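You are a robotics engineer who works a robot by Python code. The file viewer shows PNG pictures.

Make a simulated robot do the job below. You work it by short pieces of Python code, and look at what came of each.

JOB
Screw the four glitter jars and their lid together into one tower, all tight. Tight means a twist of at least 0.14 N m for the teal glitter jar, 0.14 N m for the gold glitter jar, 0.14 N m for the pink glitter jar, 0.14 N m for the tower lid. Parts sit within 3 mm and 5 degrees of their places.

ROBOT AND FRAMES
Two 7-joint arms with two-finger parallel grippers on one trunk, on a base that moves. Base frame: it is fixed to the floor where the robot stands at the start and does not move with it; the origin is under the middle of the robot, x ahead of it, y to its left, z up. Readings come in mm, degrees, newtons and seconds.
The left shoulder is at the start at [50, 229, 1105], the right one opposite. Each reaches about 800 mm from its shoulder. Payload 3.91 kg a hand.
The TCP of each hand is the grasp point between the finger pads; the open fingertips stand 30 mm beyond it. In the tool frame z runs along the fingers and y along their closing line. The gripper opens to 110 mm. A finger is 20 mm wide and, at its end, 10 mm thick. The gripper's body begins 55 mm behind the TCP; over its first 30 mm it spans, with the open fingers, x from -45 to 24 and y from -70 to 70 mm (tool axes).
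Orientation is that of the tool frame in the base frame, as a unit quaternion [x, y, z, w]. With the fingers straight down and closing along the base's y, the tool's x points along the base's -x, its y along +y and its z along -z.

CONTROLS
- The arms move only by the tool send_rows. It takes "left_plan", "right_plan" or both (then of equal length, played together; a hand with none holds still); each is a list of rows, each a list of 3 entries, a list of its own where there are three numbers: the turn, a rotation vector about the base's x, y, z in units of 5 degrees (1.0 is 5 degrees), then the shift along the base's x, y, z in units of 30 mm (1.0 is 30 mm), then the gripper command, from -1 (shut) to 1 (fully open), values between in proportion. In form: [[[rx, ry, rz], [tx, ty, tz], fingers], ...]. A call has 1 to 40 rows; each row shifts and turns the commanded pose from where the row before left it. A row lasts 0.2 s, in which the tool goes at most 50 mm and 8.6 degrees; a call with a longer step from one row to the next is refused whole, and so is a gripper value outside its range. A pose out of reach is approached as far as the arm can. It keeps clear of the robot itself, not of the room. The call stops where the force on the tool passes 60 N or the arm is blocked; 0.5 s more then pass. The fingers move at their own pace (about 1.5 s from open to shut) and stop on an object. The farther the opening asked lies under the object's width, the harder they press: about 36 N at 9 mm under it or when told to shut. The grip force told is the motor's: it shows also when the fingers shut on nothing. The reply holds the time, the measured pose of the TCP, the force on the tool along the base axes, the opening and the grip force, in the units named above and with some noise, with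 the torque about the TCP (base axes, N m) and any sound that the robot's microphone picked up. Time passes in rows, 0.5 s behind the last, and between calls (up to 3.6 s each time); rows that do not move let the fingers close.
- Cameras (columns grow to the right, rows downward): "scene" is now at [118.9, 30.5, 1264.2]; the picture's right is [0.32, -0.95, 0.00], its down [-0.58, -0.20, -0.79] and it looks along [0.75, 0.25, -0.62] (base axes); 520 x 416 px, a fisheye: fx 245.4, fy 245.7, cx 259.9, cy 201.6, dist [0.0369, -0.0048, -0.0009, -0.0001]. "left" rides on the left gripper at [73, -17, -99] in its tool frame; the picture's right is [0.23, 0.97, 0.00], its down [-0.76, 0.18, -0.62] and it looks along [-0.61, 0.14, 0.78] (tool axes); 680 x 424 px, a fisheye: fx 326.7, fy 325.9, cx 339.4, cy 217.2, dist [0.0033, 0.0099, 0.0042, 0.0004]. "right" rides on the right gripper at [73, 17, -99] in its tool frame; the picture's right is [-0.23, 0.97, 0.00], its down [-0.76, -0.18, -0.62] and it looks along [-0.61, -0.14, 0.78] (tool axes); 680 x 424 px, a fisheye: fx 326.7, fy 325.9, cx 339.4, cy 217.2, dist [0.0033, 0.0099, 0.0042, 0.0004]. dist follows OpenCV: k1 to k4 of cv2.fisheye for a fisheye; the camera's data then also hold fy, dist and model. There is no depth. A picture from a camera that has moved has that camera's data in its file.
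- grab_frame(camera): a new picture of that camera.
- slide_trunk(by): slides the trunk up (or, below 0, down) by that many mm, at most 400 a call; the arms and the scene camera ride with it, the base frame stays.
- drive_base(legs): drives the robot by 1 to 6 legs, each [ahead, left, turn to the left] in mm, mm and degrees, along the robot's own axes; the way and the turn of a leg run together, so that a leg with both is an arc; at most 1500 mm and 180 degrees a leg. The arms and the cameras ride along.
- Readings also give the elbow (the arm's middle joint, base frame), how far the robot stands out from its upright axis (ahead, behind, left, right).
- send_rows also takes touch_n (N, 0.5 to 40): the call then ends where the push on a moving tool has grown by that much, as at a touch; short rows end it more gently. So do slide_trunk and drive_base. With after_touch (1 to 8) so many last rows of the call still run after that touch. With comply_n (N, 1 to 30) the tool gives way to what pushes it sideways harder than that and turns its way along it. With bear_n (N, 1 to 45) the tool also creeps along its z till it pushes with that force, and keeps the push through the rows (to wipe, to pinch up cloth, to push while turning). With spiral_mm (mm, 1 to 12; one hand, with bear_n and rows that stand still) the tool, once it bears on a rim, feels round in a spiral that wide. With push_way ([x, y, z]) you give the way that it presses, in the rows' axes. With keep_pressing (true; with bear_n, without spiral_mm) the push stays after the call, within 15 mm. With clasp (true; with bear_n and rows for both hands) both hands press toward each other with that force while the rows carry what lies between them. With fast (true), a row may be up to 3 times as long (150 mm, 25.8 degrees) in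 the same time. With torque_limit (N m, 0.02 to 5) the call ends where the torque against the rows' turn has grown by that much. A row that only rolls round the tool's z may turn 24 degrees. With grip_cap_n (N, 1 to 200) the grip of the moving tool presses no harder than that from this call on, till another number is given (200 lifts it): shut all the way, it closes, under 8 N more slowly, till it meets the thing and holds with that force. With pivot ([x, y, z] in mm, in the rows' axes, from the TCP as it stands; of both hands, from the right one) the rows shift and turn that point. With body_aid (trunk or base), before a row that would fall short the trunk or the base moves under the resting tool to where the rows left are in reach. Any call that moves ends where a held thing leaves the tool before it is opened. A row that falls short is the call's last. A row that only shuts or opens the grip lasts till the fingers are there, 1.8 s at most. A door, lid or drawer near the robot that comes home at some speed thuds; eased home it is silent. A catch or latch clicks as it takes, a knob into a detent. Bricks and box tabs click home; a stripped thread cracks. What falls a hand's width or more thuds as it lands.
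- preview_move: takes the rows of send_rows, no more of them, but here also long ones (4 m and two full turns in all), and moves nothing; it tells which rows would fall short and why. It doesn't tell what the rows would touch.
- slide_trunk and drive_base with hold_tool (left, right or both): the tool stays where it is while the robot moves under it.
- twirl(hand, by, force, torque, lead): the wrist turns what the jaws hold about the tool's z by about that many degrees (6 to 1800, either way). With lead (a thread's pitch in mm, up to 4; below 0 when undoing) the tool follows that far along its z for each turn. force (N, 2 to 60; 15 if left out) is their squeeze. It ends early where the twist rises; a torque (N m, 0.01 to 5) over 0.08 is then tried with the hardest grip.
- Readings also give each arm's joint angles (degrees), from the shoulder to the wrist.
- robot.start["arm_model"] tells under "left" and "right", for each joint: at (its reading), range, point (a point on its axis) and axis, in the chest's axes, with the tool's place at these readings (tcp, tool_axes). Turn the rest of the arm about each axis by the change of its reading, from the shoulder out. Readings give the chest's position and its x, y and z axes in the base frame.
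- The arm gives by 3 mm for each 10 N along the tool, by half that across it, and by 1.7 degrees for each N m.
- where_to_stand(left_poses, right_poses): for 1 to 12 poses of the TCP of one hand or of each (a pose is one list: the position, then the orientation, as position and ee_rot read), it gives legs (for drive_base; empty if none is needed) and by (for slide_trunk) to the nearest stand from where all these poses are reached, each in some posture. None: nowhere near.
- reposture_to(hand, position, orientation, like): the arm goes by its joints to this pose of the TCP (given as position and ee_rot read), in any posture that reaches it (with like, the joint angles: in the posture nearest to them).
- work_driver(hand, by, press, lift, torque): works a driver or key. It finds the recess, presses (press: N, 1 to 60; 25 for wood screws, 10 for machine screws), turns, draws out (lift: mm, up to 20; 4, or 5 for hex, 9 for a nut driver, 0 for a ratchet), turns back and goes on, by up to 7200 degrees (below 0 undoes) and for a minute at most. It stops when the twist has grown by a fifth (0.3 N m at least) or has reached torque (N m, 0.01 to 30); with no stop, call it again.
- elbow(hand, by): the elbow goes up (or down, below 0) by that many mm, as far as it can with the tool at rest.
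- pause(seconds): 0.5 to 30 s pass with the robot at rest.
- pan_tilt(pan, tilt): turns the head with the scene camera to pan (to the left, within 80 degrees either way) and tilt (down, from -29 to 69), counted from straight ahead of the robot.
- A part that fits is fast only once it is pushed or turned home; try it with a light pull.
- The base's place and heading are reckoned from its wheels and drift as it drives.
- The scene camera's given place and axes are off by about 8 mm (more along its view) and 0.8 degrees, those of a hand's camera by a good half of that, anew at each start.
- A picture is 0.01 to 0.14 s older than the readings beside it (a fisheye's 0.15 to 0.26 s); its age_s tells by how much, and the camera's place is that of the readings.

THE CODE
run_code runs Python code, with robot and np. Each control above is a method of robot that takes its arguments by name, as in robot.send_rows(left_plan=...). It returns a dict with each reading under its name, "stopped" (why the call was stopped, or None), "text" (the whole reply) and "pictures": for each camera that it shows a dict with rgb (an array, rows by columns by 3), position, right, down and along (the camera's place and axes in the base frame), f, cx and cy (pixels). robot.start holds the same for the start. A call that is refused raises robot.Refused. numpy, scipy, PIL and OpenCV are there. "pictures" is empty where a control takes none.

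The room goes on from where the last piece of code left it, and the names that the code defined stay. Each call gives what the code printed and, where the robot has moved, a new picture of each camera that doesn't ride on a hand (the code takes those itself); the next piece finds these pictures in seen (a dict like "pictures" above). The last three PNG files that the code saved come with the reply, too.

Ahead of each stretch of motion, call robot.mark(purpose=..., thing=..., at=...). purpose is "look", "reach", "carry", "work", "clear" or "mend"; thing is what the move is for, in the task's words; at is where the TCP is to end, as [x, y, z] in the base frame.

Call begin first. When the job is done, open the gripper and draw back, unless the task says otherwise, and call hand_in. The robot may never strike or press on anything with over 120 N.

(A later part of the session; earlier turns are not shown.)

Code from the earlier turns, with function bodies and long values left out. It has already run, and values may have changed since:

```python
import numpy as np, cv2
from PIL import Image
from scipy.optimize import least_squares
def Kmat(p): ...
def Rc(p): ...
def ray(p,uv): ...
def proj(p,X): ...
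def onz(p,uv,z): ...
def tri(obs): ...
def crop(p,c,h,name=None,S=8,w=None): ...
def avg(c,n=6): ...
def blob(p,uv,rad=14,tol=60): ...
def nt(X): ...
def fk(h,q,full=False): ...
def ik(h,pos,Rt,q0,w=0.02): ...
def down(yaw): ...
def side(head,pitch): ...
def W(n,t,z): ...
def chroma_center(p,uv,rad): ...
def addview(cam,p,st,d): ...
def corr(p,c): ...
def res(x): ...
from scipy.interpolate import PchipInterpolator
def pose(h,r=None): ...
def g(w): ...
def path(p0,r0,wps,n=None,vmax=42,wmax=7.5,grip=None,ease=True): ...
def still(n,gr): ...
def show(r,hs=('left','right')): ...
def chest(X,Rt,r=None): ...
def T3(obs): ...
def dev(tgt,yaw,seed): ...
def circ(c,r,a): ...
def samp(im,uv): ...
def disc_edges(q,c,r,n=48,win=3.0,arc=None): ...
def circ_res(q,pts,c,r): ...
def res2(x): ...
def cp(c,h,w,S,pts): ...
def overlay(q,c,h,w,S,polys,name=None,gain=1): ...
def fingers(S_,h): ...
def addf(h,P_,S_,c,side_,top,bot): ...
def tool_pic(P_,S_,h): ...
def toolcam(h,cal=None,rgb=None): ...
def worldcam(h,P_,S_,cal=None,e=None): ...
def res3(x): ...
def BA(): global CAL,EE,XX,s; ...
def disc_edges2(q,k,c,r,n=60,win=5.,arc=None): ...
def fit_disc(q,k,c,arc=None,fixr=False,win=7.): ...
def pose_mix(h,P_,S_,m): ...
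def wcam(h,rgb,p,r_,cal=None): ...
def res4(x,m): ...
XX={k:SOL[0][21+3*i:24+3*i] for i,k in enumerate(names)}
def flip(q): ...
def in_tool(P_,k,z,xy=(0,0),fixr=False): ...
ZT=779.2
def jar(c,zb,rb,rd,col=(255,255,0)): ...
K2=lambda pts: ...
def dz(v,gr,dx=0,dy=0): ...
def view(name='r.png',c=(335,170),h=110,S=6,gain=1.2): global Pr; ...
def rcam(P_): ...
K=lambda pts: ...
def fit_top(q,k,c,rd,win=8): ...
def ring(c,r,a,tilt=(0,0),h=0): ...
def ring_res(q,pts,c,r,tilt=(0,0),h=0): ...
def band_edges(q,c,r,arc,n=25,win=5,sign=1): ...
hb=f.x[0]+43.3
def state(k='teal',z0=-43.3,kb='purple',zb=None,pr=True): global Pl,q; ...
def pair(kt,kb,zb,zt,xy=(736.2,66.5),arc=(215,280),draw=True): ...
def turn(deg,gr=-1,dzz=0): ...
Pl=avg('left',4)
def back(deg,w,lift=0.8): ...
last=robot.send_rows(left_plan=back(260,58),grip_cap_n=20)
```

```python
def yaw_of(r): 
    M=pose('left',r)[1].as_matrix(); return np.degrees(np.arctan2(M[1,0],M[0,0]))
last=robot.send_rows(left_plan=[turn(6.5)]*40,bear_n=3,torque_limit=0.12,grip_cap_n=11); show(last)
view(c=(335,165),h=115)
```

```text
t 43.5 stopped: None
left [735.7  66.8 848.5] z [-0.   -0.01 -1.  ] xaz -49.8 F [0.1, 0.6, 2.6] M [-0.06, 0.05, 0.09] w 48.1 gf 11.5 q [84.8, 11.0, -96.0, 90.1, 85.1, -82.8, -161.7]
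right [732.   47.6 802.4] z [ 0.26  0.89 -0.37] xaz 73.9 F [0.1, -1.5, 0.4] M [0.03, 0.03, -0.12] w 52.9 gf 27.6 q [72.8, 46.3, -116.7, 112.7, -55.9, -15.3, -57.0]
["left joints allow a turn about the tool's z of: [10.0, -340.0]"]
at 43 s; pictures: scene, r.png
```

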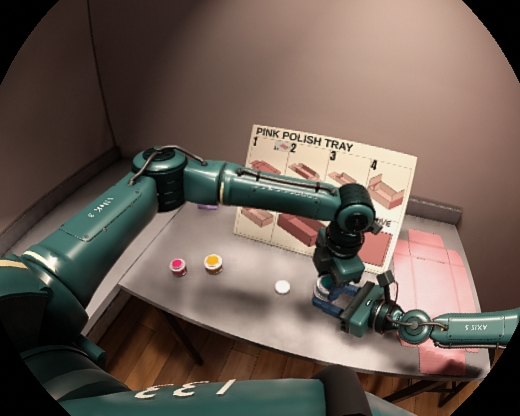

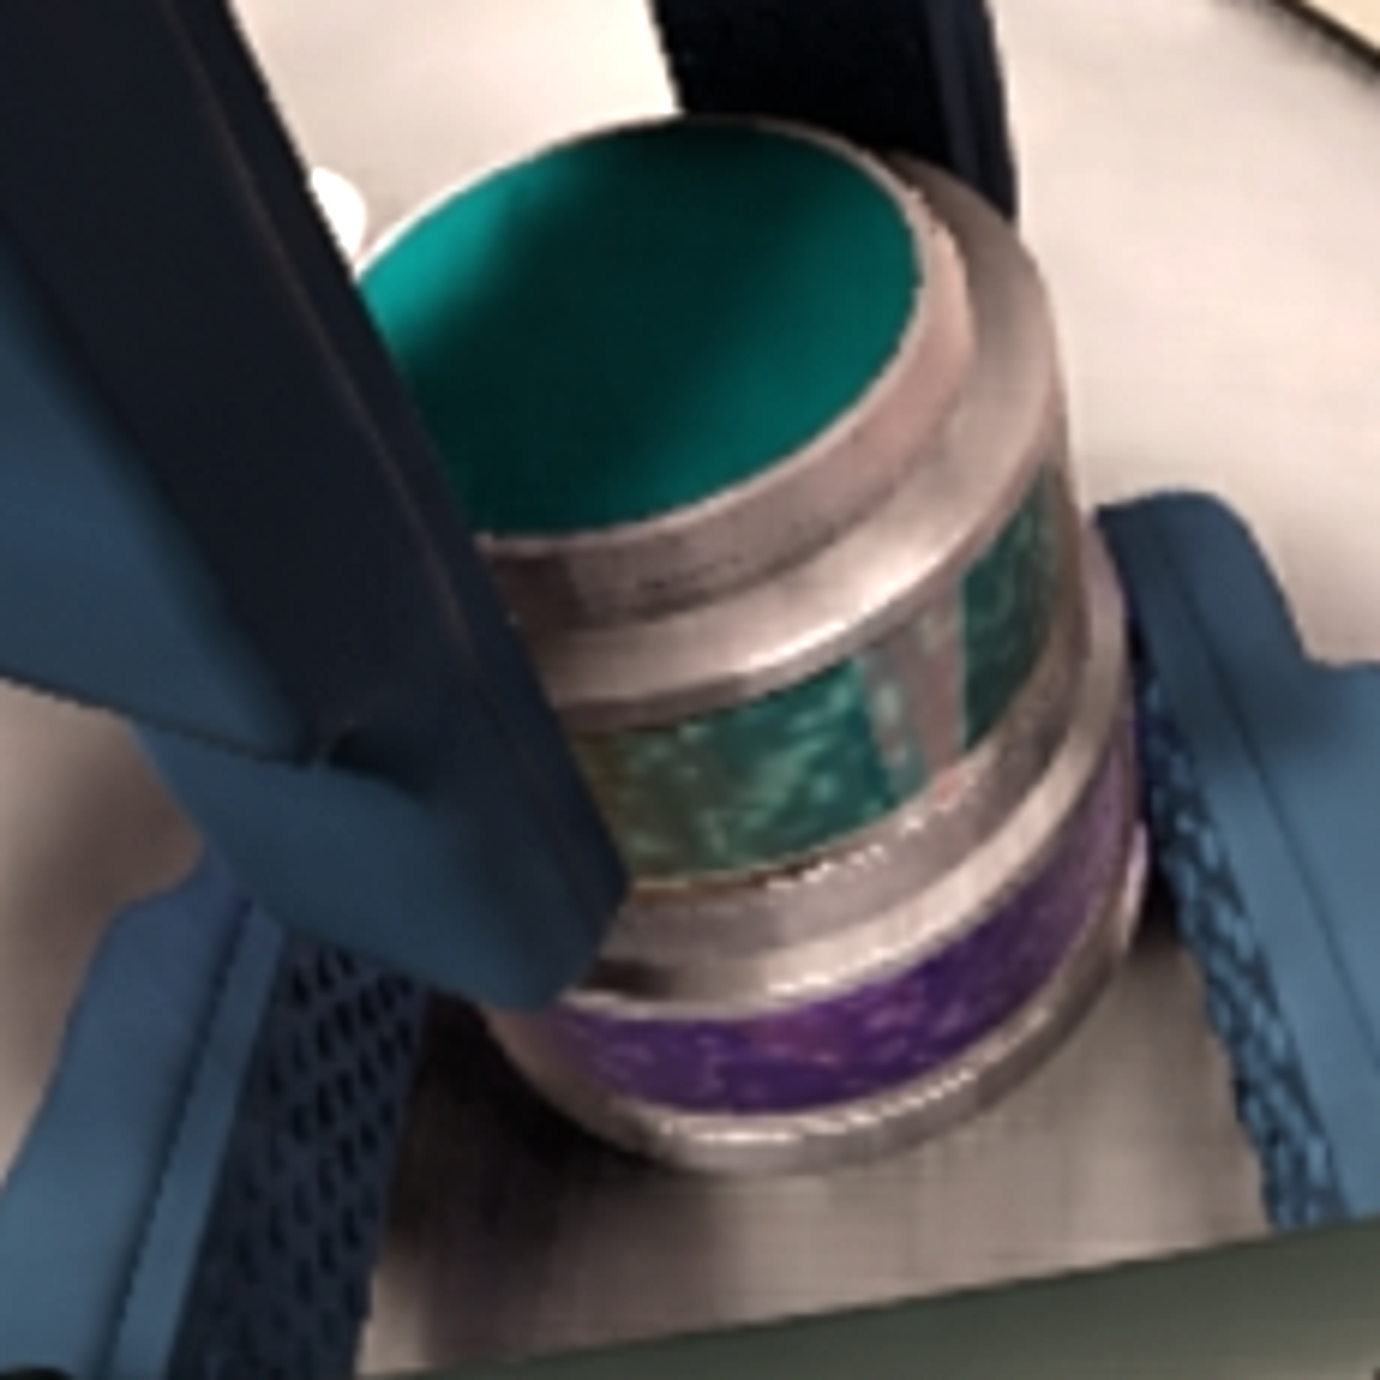

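```python
last=robot.send_rows(left_plan=[turn(2)]*4+still(4,-1),torque_limit=0.15); show(last)
print(last['text'])
```

```text
t 45.9 stopped: None
left [737.   65.7 848.7] z [-0.01 -0.   -1.  ] xaz -57.6 F [-0.5, 1.5, 3.3] M [0.02, 0.05, 0.17] w 48.0 gf 11.6 q [84.8, 10.8, -96.0, 89.8, 85.2, -82.9, -169.7]
right [730.6  46.4 804. ] z [ 0.26  0.89 -0.37] xaz 73.6 F [1.1, 0.0, 0.1] M [0.04, 0.04, -0.23] w 52.9 gf 27.1 q [72.8, 46.4, -116.8, 112.7, -55.7, -15.5, -57.1]
["left joints allow a turn about the tool's z of: [0.0, -350.0]"]
time: 45.9
left_position: [737.0, 65.7, 848.7]
left_ee_rot: [0.876, -0.482, -0.001, 0.003]
left_ft_force: [-0.5, 1.5, 3.3]
left_mean force: [-0.85, 1.04, 3.31]
left_moment: [0.02, 0.05, 0.17]
left_width: 48.0
left_gripper_force: 11.6
left_joint angles: [84.8, 10.8, -96.0, 89.8, 85.2, -82.9, -169.7]
left_elbow: [606.2, 336.4, 1073.6]
right_position: [730.6, 46.4, 804.0]
right_ee_rot: [0.663, 0.497, 0.448, -0.337]
right_ft_force: [1.1, 0.0, 0.1]
right_mean force: [0.76, -0.81, -0.07]
right_moment: [0.04, 0.04, -0.23]
right_width: 52.9
right_gripper_force: 27.1
right_joint angles: [72.8, 46.4, -116.8, 112.7, -55.7, -15.5, -57.1]
right_elbow: [656.4, -378.5, 1029.6]
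left joints allow a turn about the tool's z of: [0.0, -350.0]
trunk travel left (down, up): [-327.0, 176.0]
robot x, y, heading: [310.6, 2.1, 11.3]
stands out: [496.0, 295.0, 323.0, 510.0]
chest position: [312.5, 1.6, 1106.6]
chest axes: [[0.9799, 0.1996, 0.0001], [-0.1996, 0.9799, 0.0], [-0.0001, 0.0, 1.0]]
head pan, tilt: [18.8, 38.0]
at 46 s; pictures: scene
```

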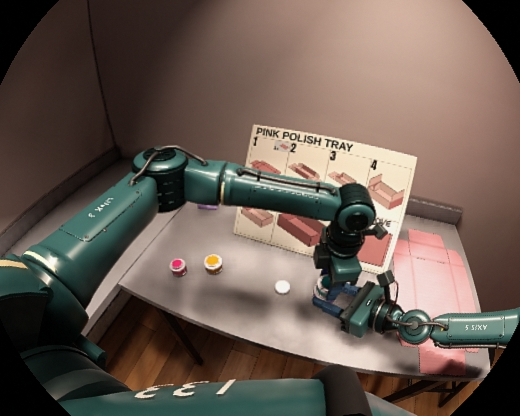

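```python
def twist(n=4):
    global last
    L=[];Rr=[]
    for i in range(n):
        last=robot.pause(seconds=0.5); L.append(last['left_moment']+last['left_ft_force'])
        F=np.array(last['right_ft_force']); Rr.append(-(last['right_moment'][2]-(0.0056*F[1]-0.0196*F[0])))
    L=np.array(L); print('left Mz',L[:,2],'mean %.3f'%L[:,2].mean(),'right',np.array(Rr),'mean %.3f'%np.mean(Rr),'F',L[:,3:].mean(0),'Mxy',L[:,:2].mean(0))
twist(3)
```

```text
left Mz [0.18 0.21 0.17] mean 0.187 right [0.15 0.19 0.22] mean 0.188 F [-1.1   0.77  3.1 ] Mxy [0.03 0.01]
at 47 s; pictures: scene
```

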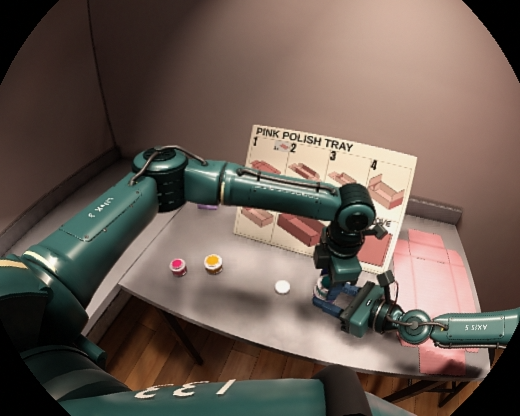

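```python
def dn(xaz): return down(xaz-180)
def roll_path(wps,droll,n,grip,rollw=None):
    """left hand: smooth path through wps with a roll of droll degrees (ccw +) spread over it, levelling the tool"""
    p0,r0=pose('left'); ps=np.array([p0]+[np.array(w[0],float) for w in wps]); T=np.array([0]+[w[1] for w in wps],float)
    pi=PchipInterpolator(T,ps); v=np.ones(n); v[0]=v[-1]=.45; v[1]=v[-2]=.85; t=np.r_[0,np.cumsum(v)]/v.sum()
    d=np.diff(pi(t),axis=0); w=np.diff(t)*droll
    assert np.abs(w).max()<8.58 and np.linalg.norm(d,axis=1).max()<49,(np.abs(w).max(),np.linalg.norm(d,axis=1).max())
    return [[[0,0,float(w[i]/5)],list(map(float,d[i]/30)),grip] for i in range(n)]
p0,r0=pose('left'); G=XX['gold']
robot.mark(purpose='clear',thing='teal glitter jar',at=list(map(float,p0+[0,0,35])))
last=robot.send_rows(left_plan=[[[0,0,0],[0,0,0],g(62)],dz(10,g(62)),dz(18,g(62))],grip_cap_n=20); show(last)
p0,r0=pose('left')
rows=roll_path([(p0+[-3,14,12],.14),([700,240,892],.66),([G[0],G[1],856],1)],144,19,g(62))
pv=robot.preview_move(left_plan=rows)['text']; print(pv)
if pv.startswith('every'):
    robot.mark(purpose='reach',thing='gold glitter jar',at=[float(G[0]),float(G[1]),816.5])
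    last=robot.send_rows(left_plan=rows); show(last)
    Pl=avg('left'); q=flip(toolcam('left',rgb=Pl['rgb']))
    z=pose('left')[0][2]-ZT-30
    for zz in (z-1,z,z+1): print(in_tool(Pl,'gold',zz))
    overlay(q,(340,150),120,160,4,jar([0,0],-z-30,22,14.9,(255,0,0)),'l.png'); view(c=(335,165),h=115)
```

```text
t 48.7 stopped: None
left [735.6  65.6 876.3] z [-0.   -0.01 -1.  ] xaz -57.6 F [-0.3, -0.3, -0.1] M [0.02, 0.01, 0.0] w 61.7 gf 0.0 q [87.1, 11.2, -93.8, 91.0, 87.4, -85.6, -169.2]
right [730.4  46.8 804.3] z [ 0.26  0.89 -0.37] xaz 73.9 F [-0.1, 0.3, 0.6] M [0.02, 0.0, -0.02] w 52.9 gf 27.1 q [72.9, 46.4, -116.6, 112.6, -56.0, -15.1, -57.0]
["left joints allow a turn about the tool's z of: [0.0, -340.0]"]
every row is in reach
t 52.9 stopped: None
left [680.9 331.2 854.4] z [ 0.  0. -1.] xaz 86.3 F [0.4, 0.0, -0.2] M [0.03, -0.01, 0.01] w 61.7 gf 0.0 q [83.9, 56.6, -94.4, 109.8, 83.5, -82.1, -51.4]
right [730.3  46.8 804.2] z [ 0.26  0.89 -0.37] xaz 74.0 F [-1.1, 0.6, -0.1] M [-0.04, 0.01, -0.04] w 52.9 gf 27.7 q [72.3, 46.3, -116.3, 112.4, -56.5, -15.0, -56.8]
["left joints allow a turn about the tool's z of: [120.0, -220.0]"]
(array([-0.06, -2.9 , 44.2 ]), np.float64(14.808902949910808), 51, np.float64(0.17505551026500654))
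(array([-0.55, -2.81, 45.2 ]), np.float64(14.90918233276742), 51, np.float64(0.17504417490538246))
(array([-1.04, -2.73, 46.2 ]), np.float64(15.009471589383892), 51, np.float64(0.17508312445375682))
at 53 s; pictures: scene, l.png, r.png
```

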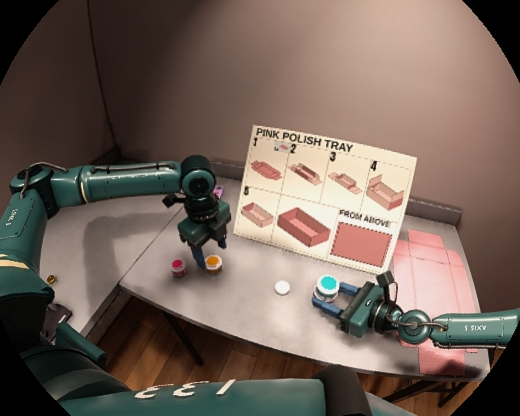

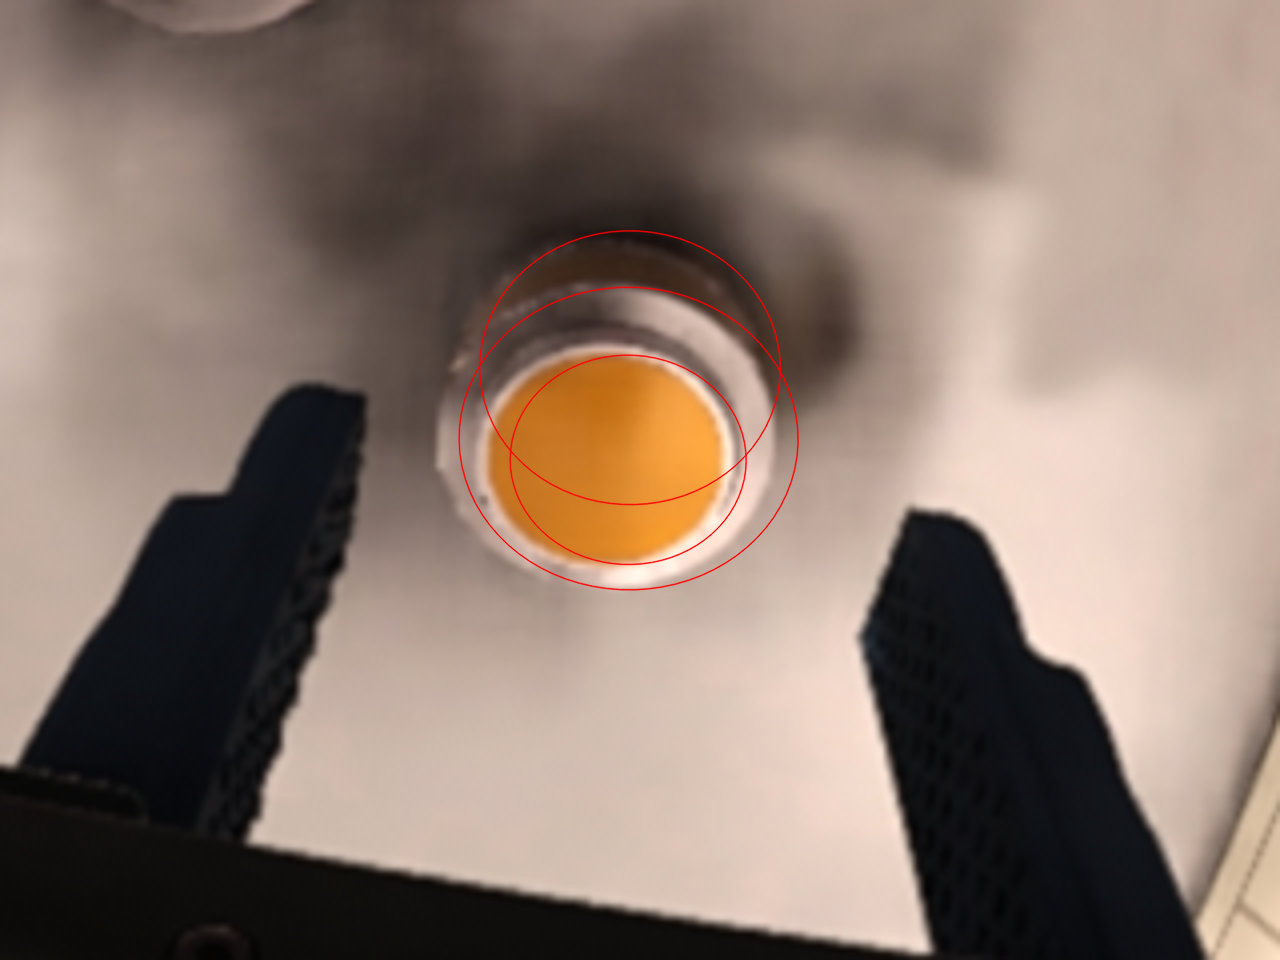

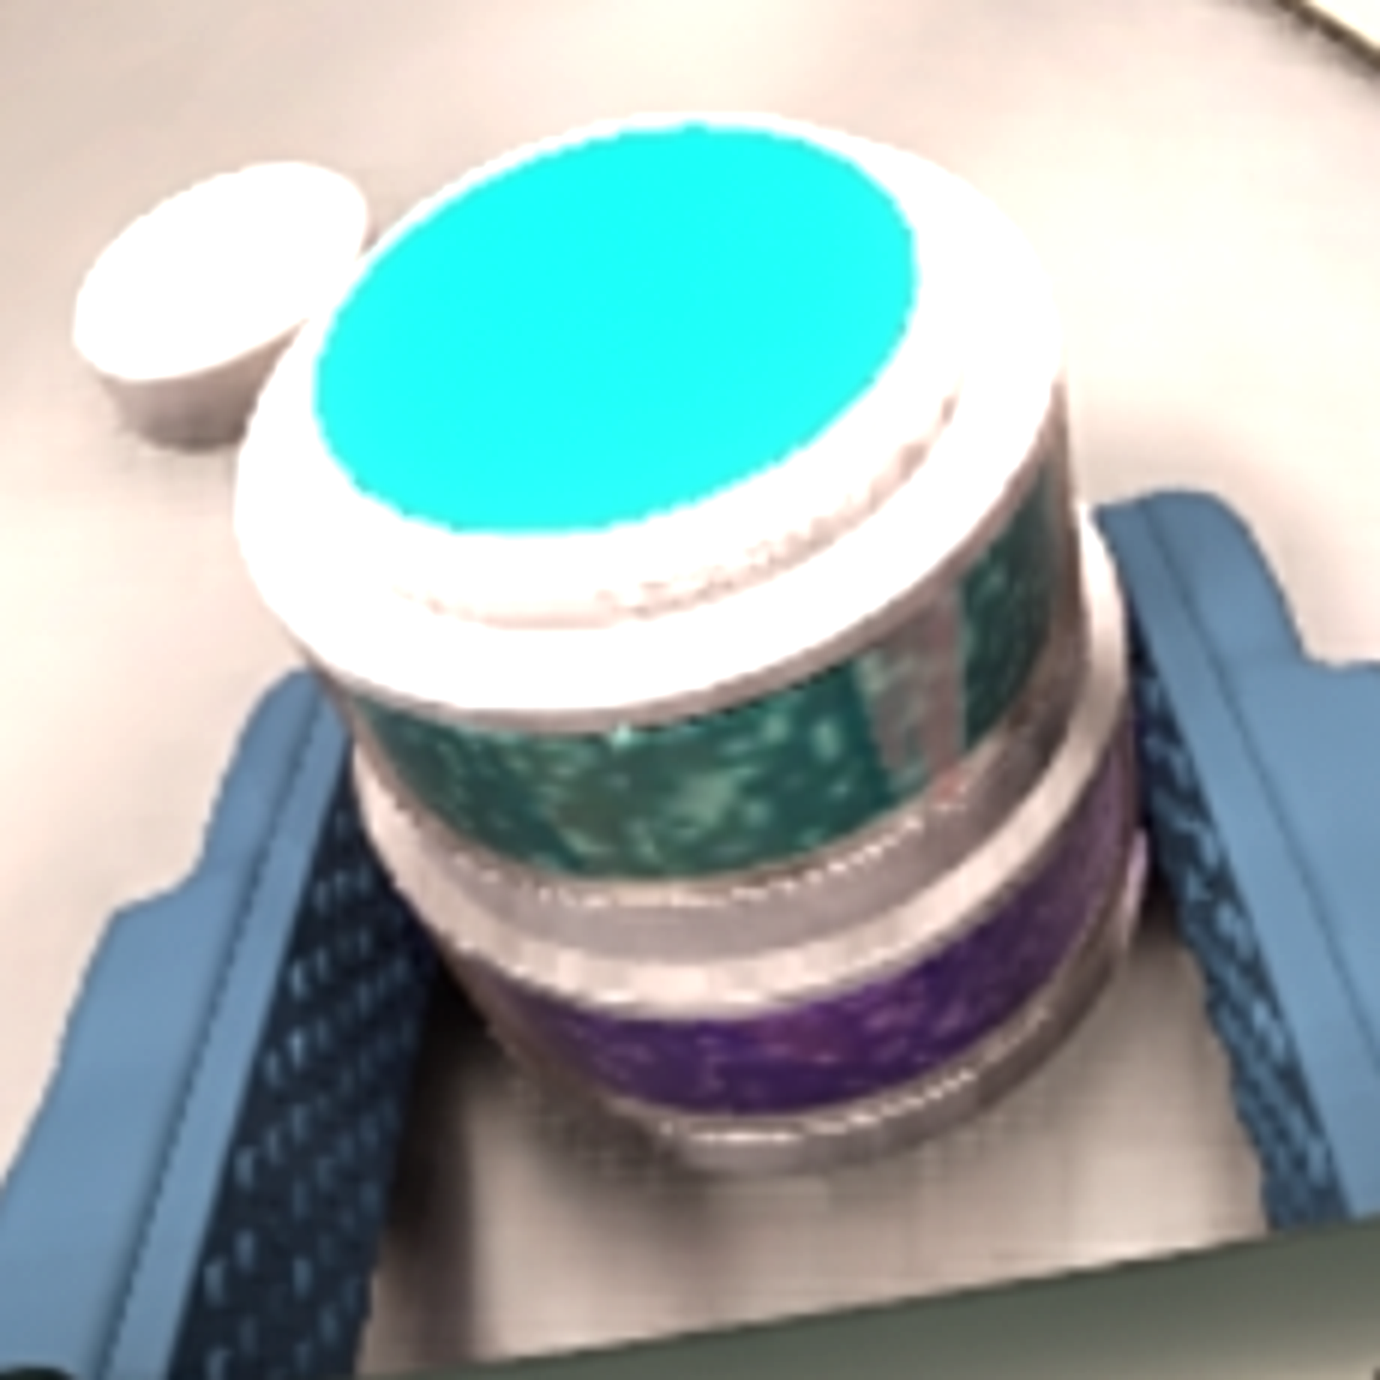

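```python
SPteal=Pr
p0,r0=pose('left'); d=r0.apply([-.55,-2.8,37.7])
last=robot.send_rows(left_plan=path(p0,r0,[(p0+d,r0)],n=4,grip=g(56))); show(last,['left'])
Pl=avg('left'); 
out=[in_tool(Pl,'gold',zz) for zz in (6.5,7.5,8.5)]
for o in out: print(o)
rs=np.array([o[1] for o in out]); zf=np.interp(14.9,rs,[6.5,7.5,8.5]); zf=(zf+7.5)/2; c=in_tool(Pl,'gold',zf)[0]; print(c)
if np.abs(c[:2]).max()<2.5:
    d=pose('left')[1].apply([c[0],c[1],0])
    last=robot.send_rows(left_plan=[[[0,0,0],list(map(float,d/30)),g(52)],[[0,0,0],[0,0,0],-1]]+still(1,-1),grip_cap_n=20); show(last,['left'])
    x=state('gold',-37.5)
    overlay(q,(340,180),100,130,5,jar(x,x[2],22,14.9,(255,0,0)),'l.png',gain=1.3)
```

```text
t 53.9 stopped: None
left [678.1 331.8 817.9] z [ 0.  0. -1.] xaz 86.3 F [-0.2, -0.2, 1.1] M [0.0, -0.01, -0.01] w 56.0 gf 0.0 q [79.6, 56.0, -96.0, 108.5, 79.6, -78.0, -51.3]
["left joints allow a turn about the tool's z of: [120.0, -220.0]"]
(array([ 1.58, -1.28,  6.5 ]), np.float64(14.48508061912605), 22, np.float64(0.19616467485837494))
(array([ 0.93, -1.15,  7.5 ]), np.float64(14.618724553455877), 22, np.float64(0.19617167152353884))
(array([ 0.29, -1.03,  8.5 ]), np.float64(14.756681740697736), 22, np.float64(0.19394768825837203))
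[ 0.61 -1.09  8.  ]
t 55.2 stopped: None
left [676.1 330.  817.1] z [ 0.  0. -1.] xaz 86.3 F [-0.1, -0.5, 0.6] M [-0.03, -0.01, -0.02] w 43.0 gf 17.4 q [79.6, 56.3, -96.0, 108.8, 79.6, -78.0, -51.3]
["left joints allow a turn about the tool's z of: [120.0, -220.0]"]
gold bottom xyz, tilt [  0.69   1.11 -35.02   1.62  -2.12] 20 10 0.22
at 55 s; pictures: scene, l.png
```

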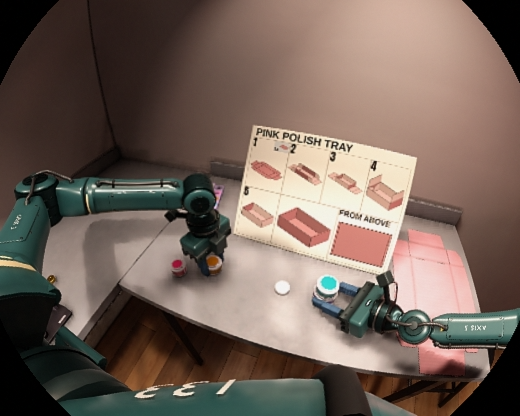

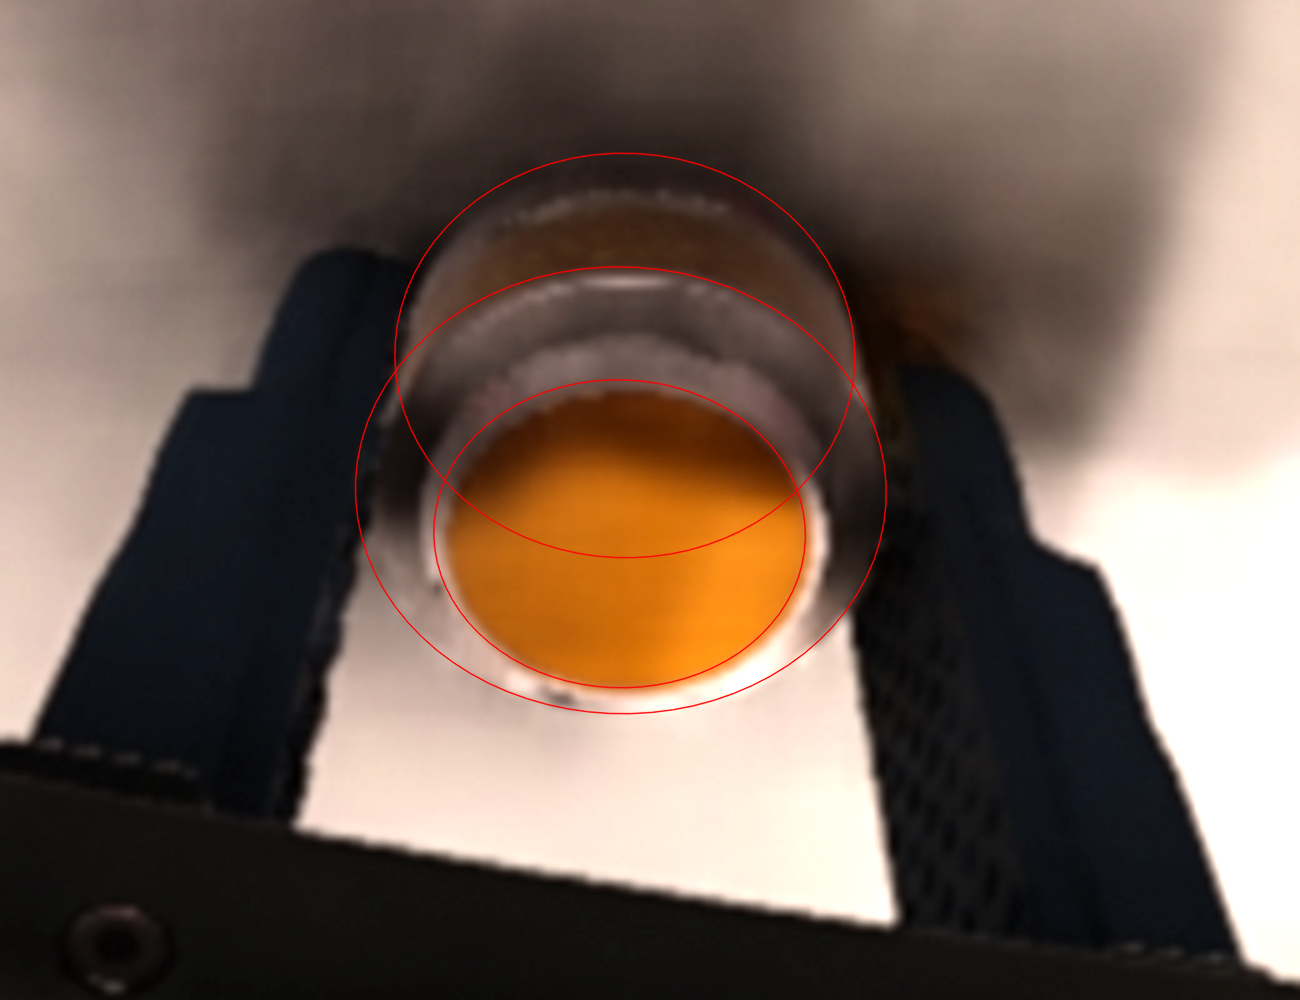

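```python
CMD=np.array([-58.9,265.96])  # commanded xy of the left tool relative to the tower axis
def sendL(rows,**kw):
    global last,CMD
    last=robot.send_rows(left_plan=rows,**kw)
    if last['stopped'] is None: CMD=CMD+30*np.sum([r_[1][:2] for r_ in rows],0)
    show(last); print('cmd',CMD); return last
p0,r0=pose('left'); e=p0[:2]-CMD
rows=roll_path([(p0+[2,-8,30],.16),([e[0]-14,e[1]+62,900],.72),([e[0],e[1],882],1)],134,18,-1)
pv=robot.preview_move(left_plan=rows)['text']; print(pv)
if pv.startswith('every'):
    robot.mark(purpose='carry',thing='gold glitter jar',at=[736.,66.,873.])
    sendL(rows)
    zb=ZT+26.2-pose('left')[0][2]
    x,y=state('gold',-37.5,'teal',zb)
    overlay(q,(340,165),90,100,6,jar(x,x[2],22,14.9,(255,0,0))+jar(y,zb,24.5,17.4),'l.png',gain=1.1); view(c=(315,125),h=125,S=5)
```

```text
every row is in reach
t 59.2 stopped: None
left [737.4  65.5 882.8] z [-0.  0. -1.] xaz -139.9 F [0.0, -0.5, -0.3] M [-0.02, 0.03, -0.02] w 43.0 gf 17.6 q [86.1, 11.2, -90.4, 91.0, 86.4, -89.0, 108.2]
right [730.4  46.9 804.2] z [ 0.26  0.89 -0.37] xaz 73.9 F [-0.6, -0.3, -0.1] M [0.03, -0.01, 0.01] w 52.9 gf 27.9 q [74.5, 46.5, -117.6, 113.6, -54.4, -15.3, -57.6]
["left joints allow a turn about the tool's z of: [280.0, -60.0]"]
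cmd [-0.  0.]
gold bottom xyz, tilt [ -2.14  -0.08 -37.52   0.2    1.14] 79 25 0.22
teal xy [0.2  0.44] for bottom z -77.4 25 0.14
at 59 s; pictures: scene, l.png, r.png
```

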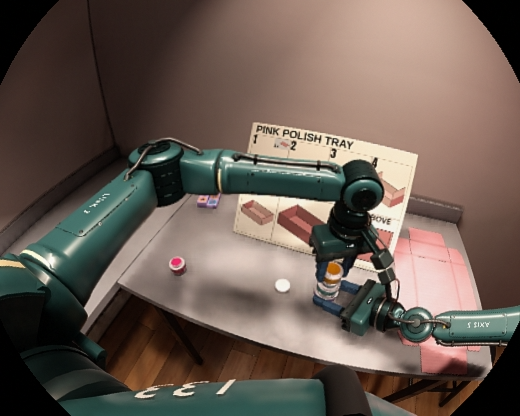

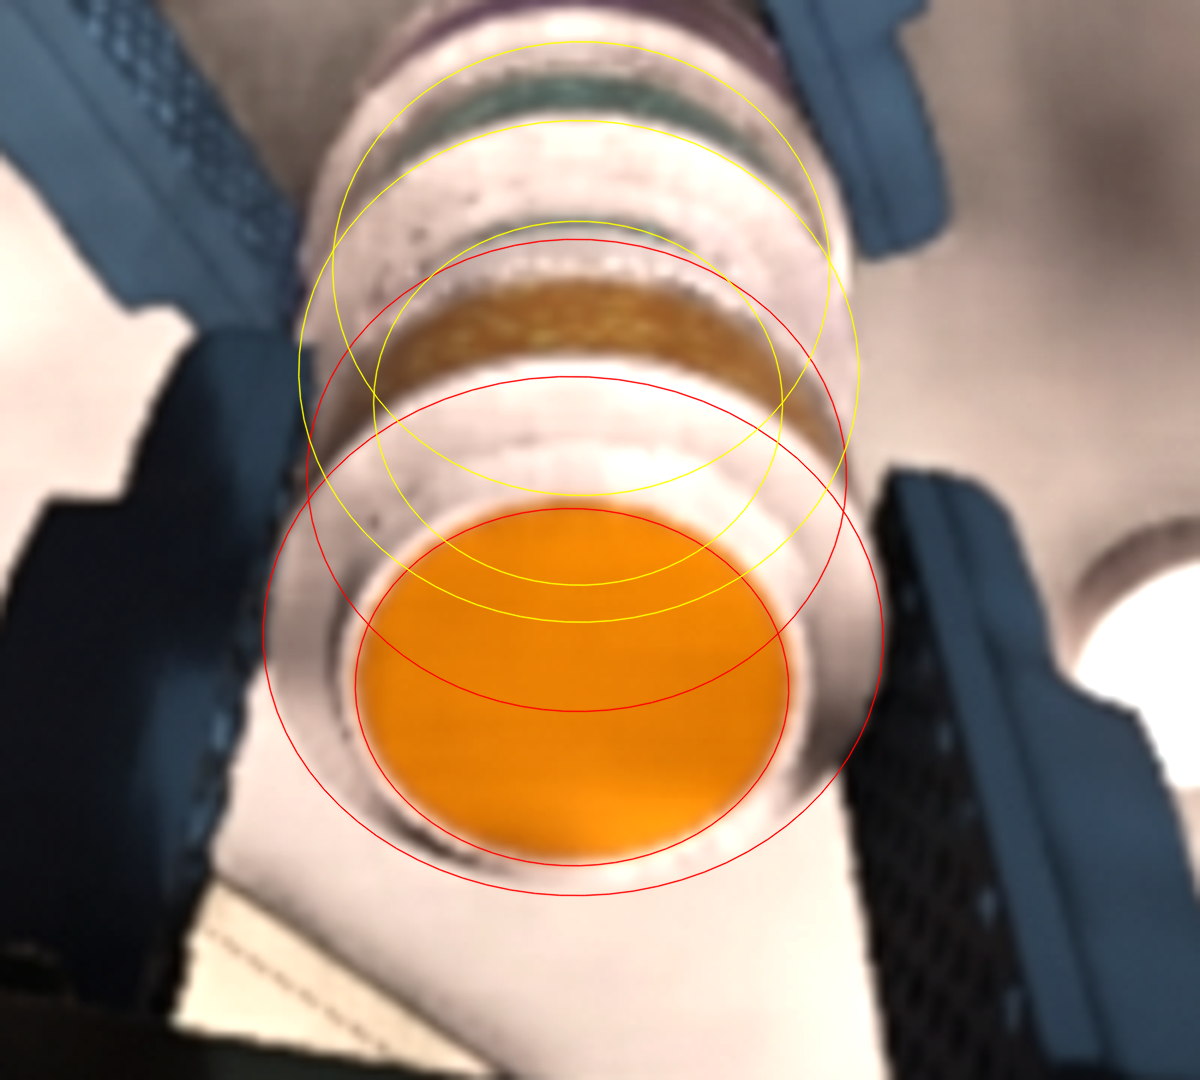

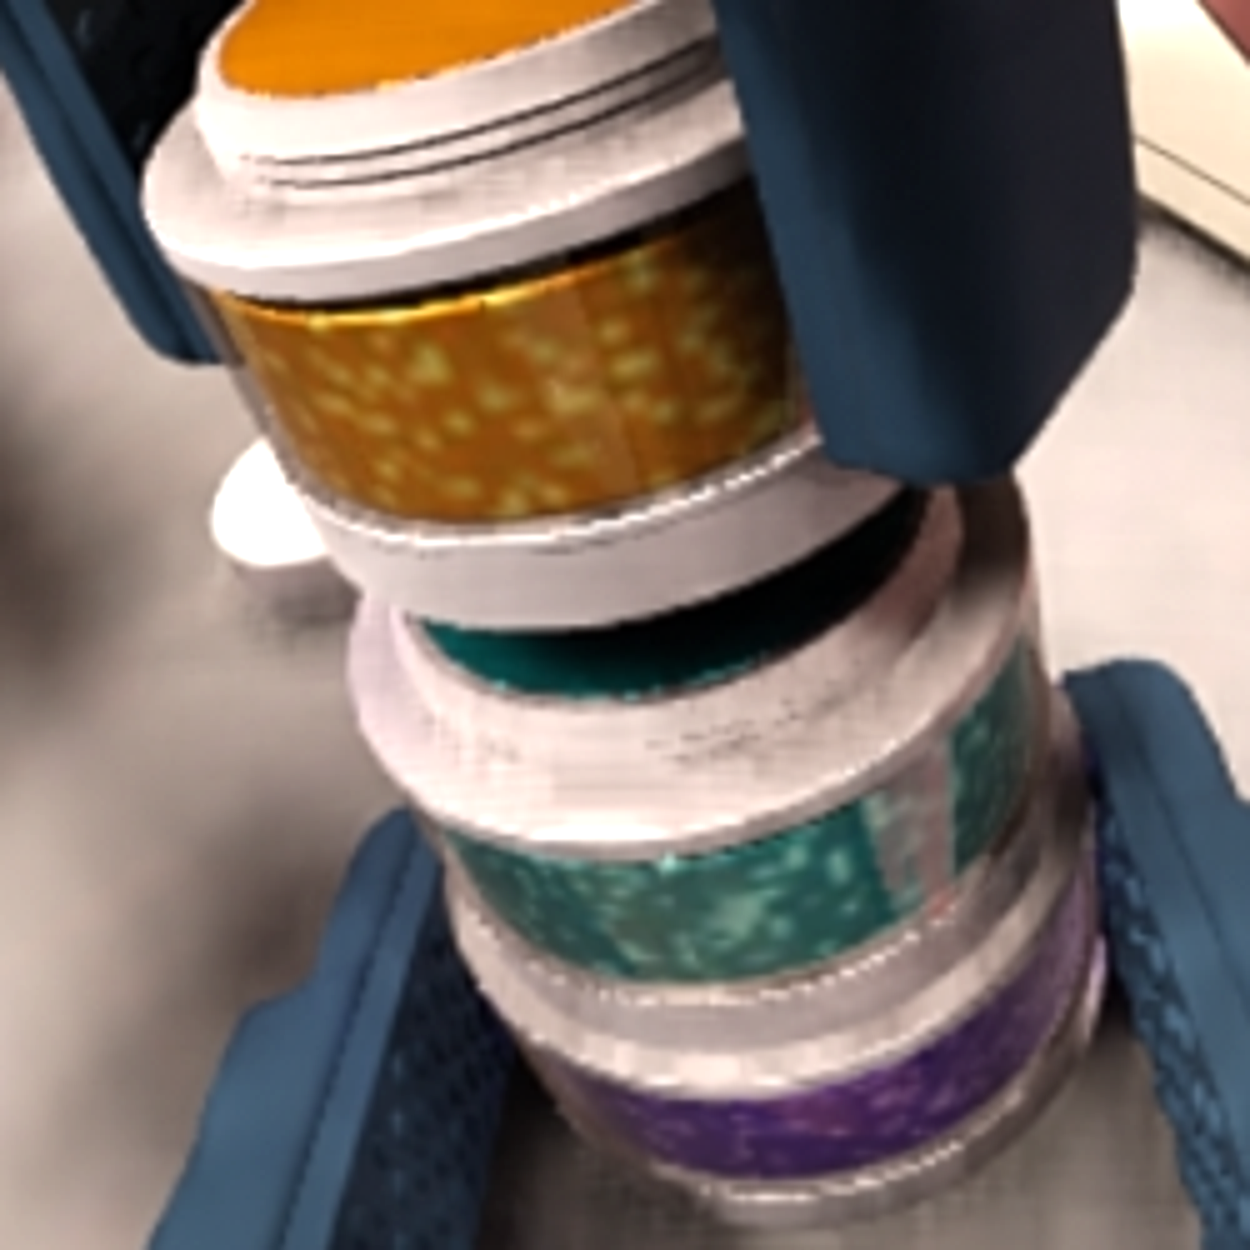

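```python
e=disc_edges2(q,'gold',[-1.5,0,-7.5],14.9,n=90,win=4); eb=band_edges(q,[-1.5,0,-37.5+hb],22,(-25,50),win=5)
for z in (-36.5,-37.5,-38.5):
    f=least_squares(lambda x:circ_res(q,e,[x[0],x[1],z+30],x[2]),[0,0,15]); f2=least_squares(lambda x:circ_res(q,eb,[x[0],x[1],z+hb],22),[0,0]); print(z,f.x,f.fun.std().round(2),f2.x)
q0_=rcam(SPteal); e=disc_edges2(q0_,'teal',[736,66.5,836],17.4,n=90,win=8)
e=disc_edges2(q0_,'teal',fit_top(q0_,'teal',[736,66.5,836],17.4)[0],17.4,n=90,win=3)
for z in (835,836,837,838):
    f=least_squares(lambda x:circ_res(q0_,e,[x[0],x[1],z],x[2]),[736,66,17]); print('teal top in R',z,f.x,f.fun.std().round(2))
qr=rcam(Pr); K=lambda pts: cp((315,125),125,125,5,pts)
gb=K([(335,560),(380,598),(450,622),(530,630),(620,622),(720,595),(810,550),(890,495)])
gs=K([(140,195),(155,240),(230,265),(330,263),(450,243),(570,207),(680,165)])
gd=K([(218,55),(240,88),(320,96),(420,80),(520,45),(610,8)])
for z in (845,846,847,848):
    f=least_squares(lambda x:np.r_[circ_res(qr,gb,[x[0],x[1],z],22),circ_res(qr,gs,[x[0],x[1],z+x[2]],22),circ_res(qr,gd,[x[0],x[1],z+x[3]],14.95)],[736,66,25,30]); print('gold in R',z,f.x,f.fun.std().round(2))
```

```text
-36.5 [-0.86 -0.01 14.86] 0.2 [-1.04 -0.36]
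-37.5 [-1.53 -0.15 14.99] 0.2 [-1.47 -0.45]
-38.5 [-2.2  -0.29 15.13] 0.2 [-1.9  -0.53]
teal top in R 835 [736.24  69.78  17.95] 0.29
teal top in R 836 [736.09  68.52  17.7 ] 0.29
teal top in R 837 [735.94  67.26  17.45] 0.29
teal top in R 838 [735.79  65.99  17.19] 0.29
gold in R 845 [736.96  69.67  25.92  31.62] 0.38
gold in R 846 [737.02  68.58  25.47  31.03] 0.36
gold in R 847 [737.08  67.48  25.01  30.44] 0.41
gold in R 848 [737.15  66.37  24.55  29.85] 0.51
at 59 s; pictures: none, as the robot has not moved
```

```python
sendL([dz(-2.5,-1,-.7,-.5),dz(-3.5,-1,-.6,-.5),dz(-1.8,-1)])
zb=ZT+26.2-pose('left')[0][2]
x,y=state('gold',-37.5,'teal',zb)
view(c=(320,135),h=115,S=6)
```

```text
t 60.1 stopped: None
left [733.6  65.6 875.7] z [-0.01 -0.   -1.  ] xaz -140.2 F [-0.8, -0.4, -0.9] M [0.01, 0.01, 0.01] w 43.0 gf 17.7 q [85.4, 11.2, -90.8, 91.1, 85.7, -88.4, 108.2]
right [730.4  46.8 804.2] z [ 0.26  0.89 -0.37] xaz 74.0 F [0.5, -0.1, -0.7] M [0.01, -0.02, -0.03] w 52.9 gf 27.5 q [74.5, 46.5, -117.6, 113.6, -54.4, -15.3, -57.6]
["left joints allow a turn about the tool's z of: [280.0, -60.0]"]
cmd [-1.3 -1. ]
gold bottom xyz, tilt [ -2.3   -0.16 -37.67   0.1    1.28] 73 25 0.25
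teal xy [-1.39 -0.01] for bottom z -70.3 25 0.11
at 60 s; pictures: scene, r.png
```

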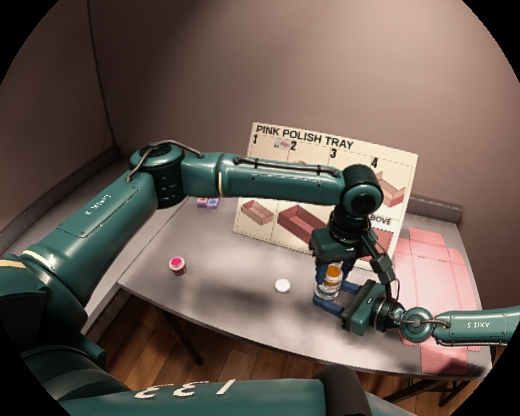

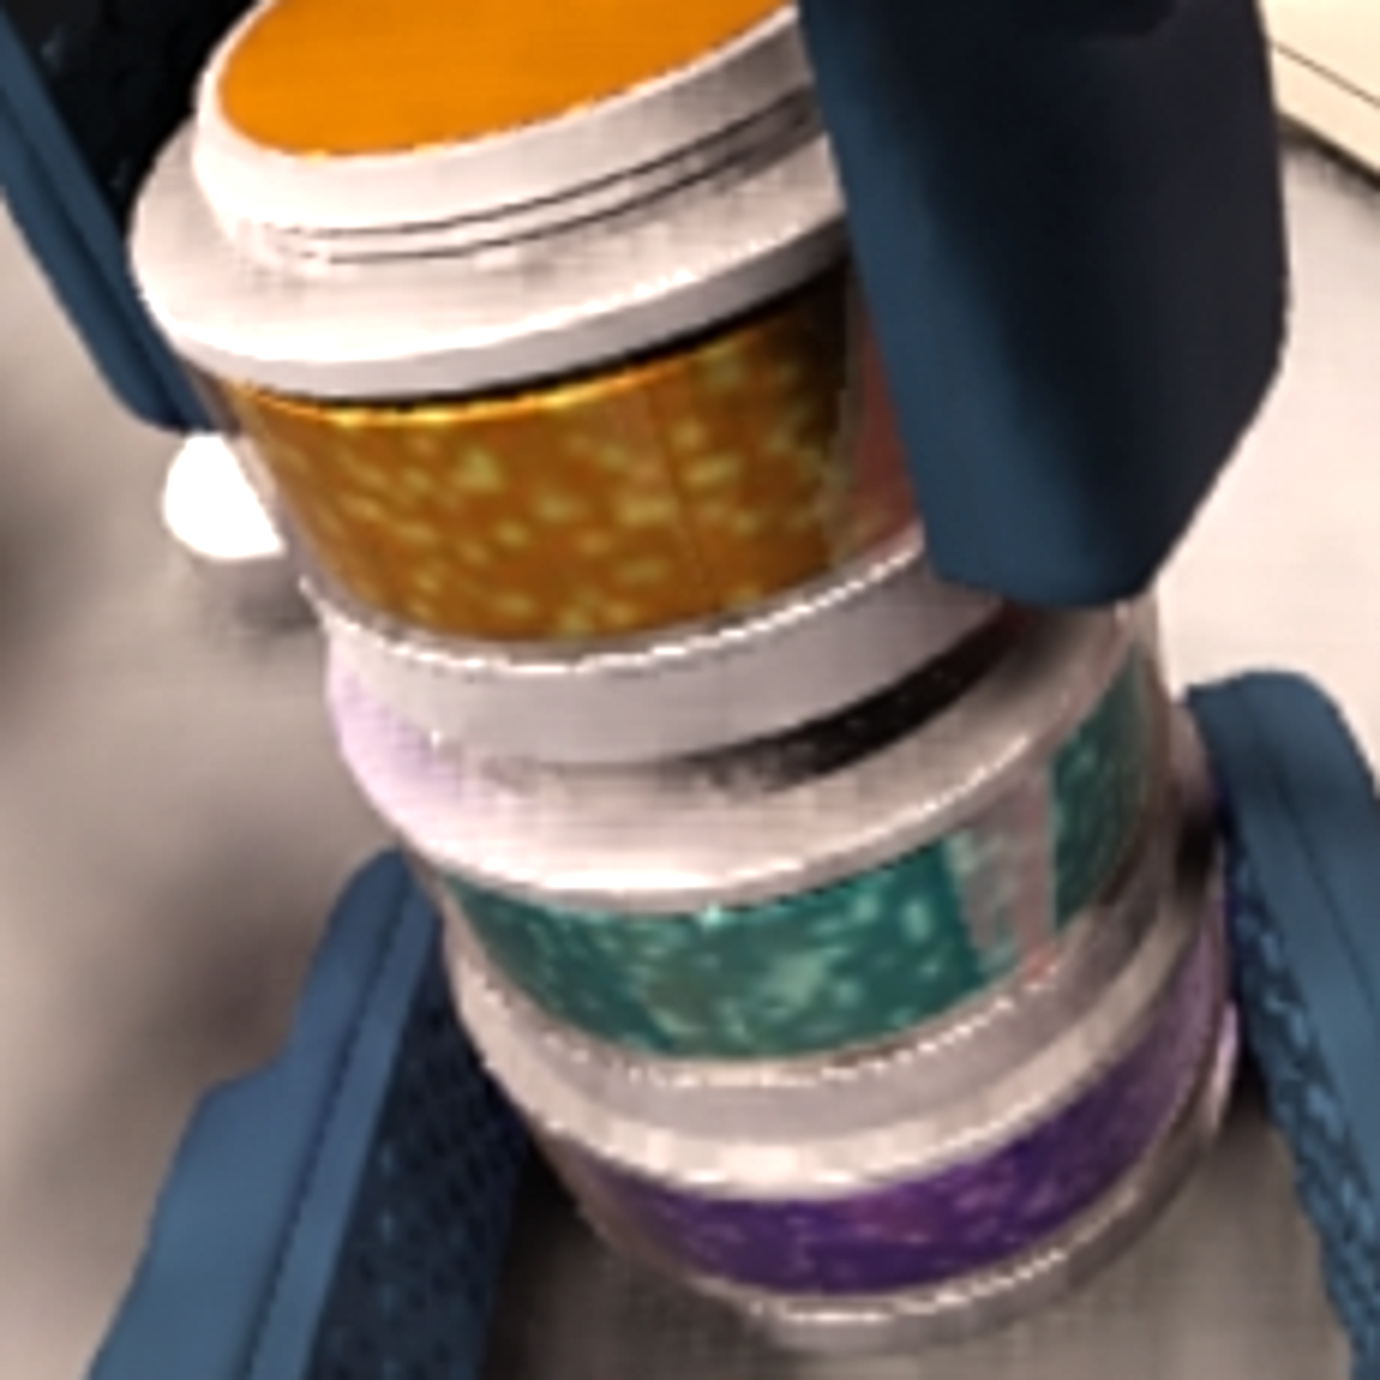

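```python
sendL([dz(-1.2,-1),dz(-.8,-1)]+still(5,-1),bear_n=5)
zb=ZT+26.2-pose('left')[0][2]
x,y=state('gold',-37.5,'teal',zb)
view(c=(320,135),h=115,S=6)
```

```text
t 61.7 stopped: None
left [734.4  65.7 872.2] z [-0.01 -0.   -1.  ] xaz -140.3 F [-1.3, 0.5, 4.9] M [0.0, 0.01, -0.05] w 43.0 gf 17.1 q [85.2, 11.2, -90.9, 91.0, 85.5, -88.3, 108.2]
right [730.5  46.7 803.9] z [ 0.26  0.89 -0.37] xaz 73.6 F [1.0, -0.5, -0.2] M [0.02, 0.0, -0.01] w 52.9 gf 27.2 q [74.2, 46.6, -117.3, 113.5, -54.6, -15.3, -57.4]
["left joints allow a turn about the tool's z of: [280.0, -60.0]"]
cmd [-1.3 -1. ]
gold bottom xyz, tilt [ -2.31  -0.23 -37.72   0.02   1.24] 67 25 0.25
teal xy [-1.38  0.13] for bottom z -66.8 25 0.15
at 62 s; pictures: scene, r.png
```

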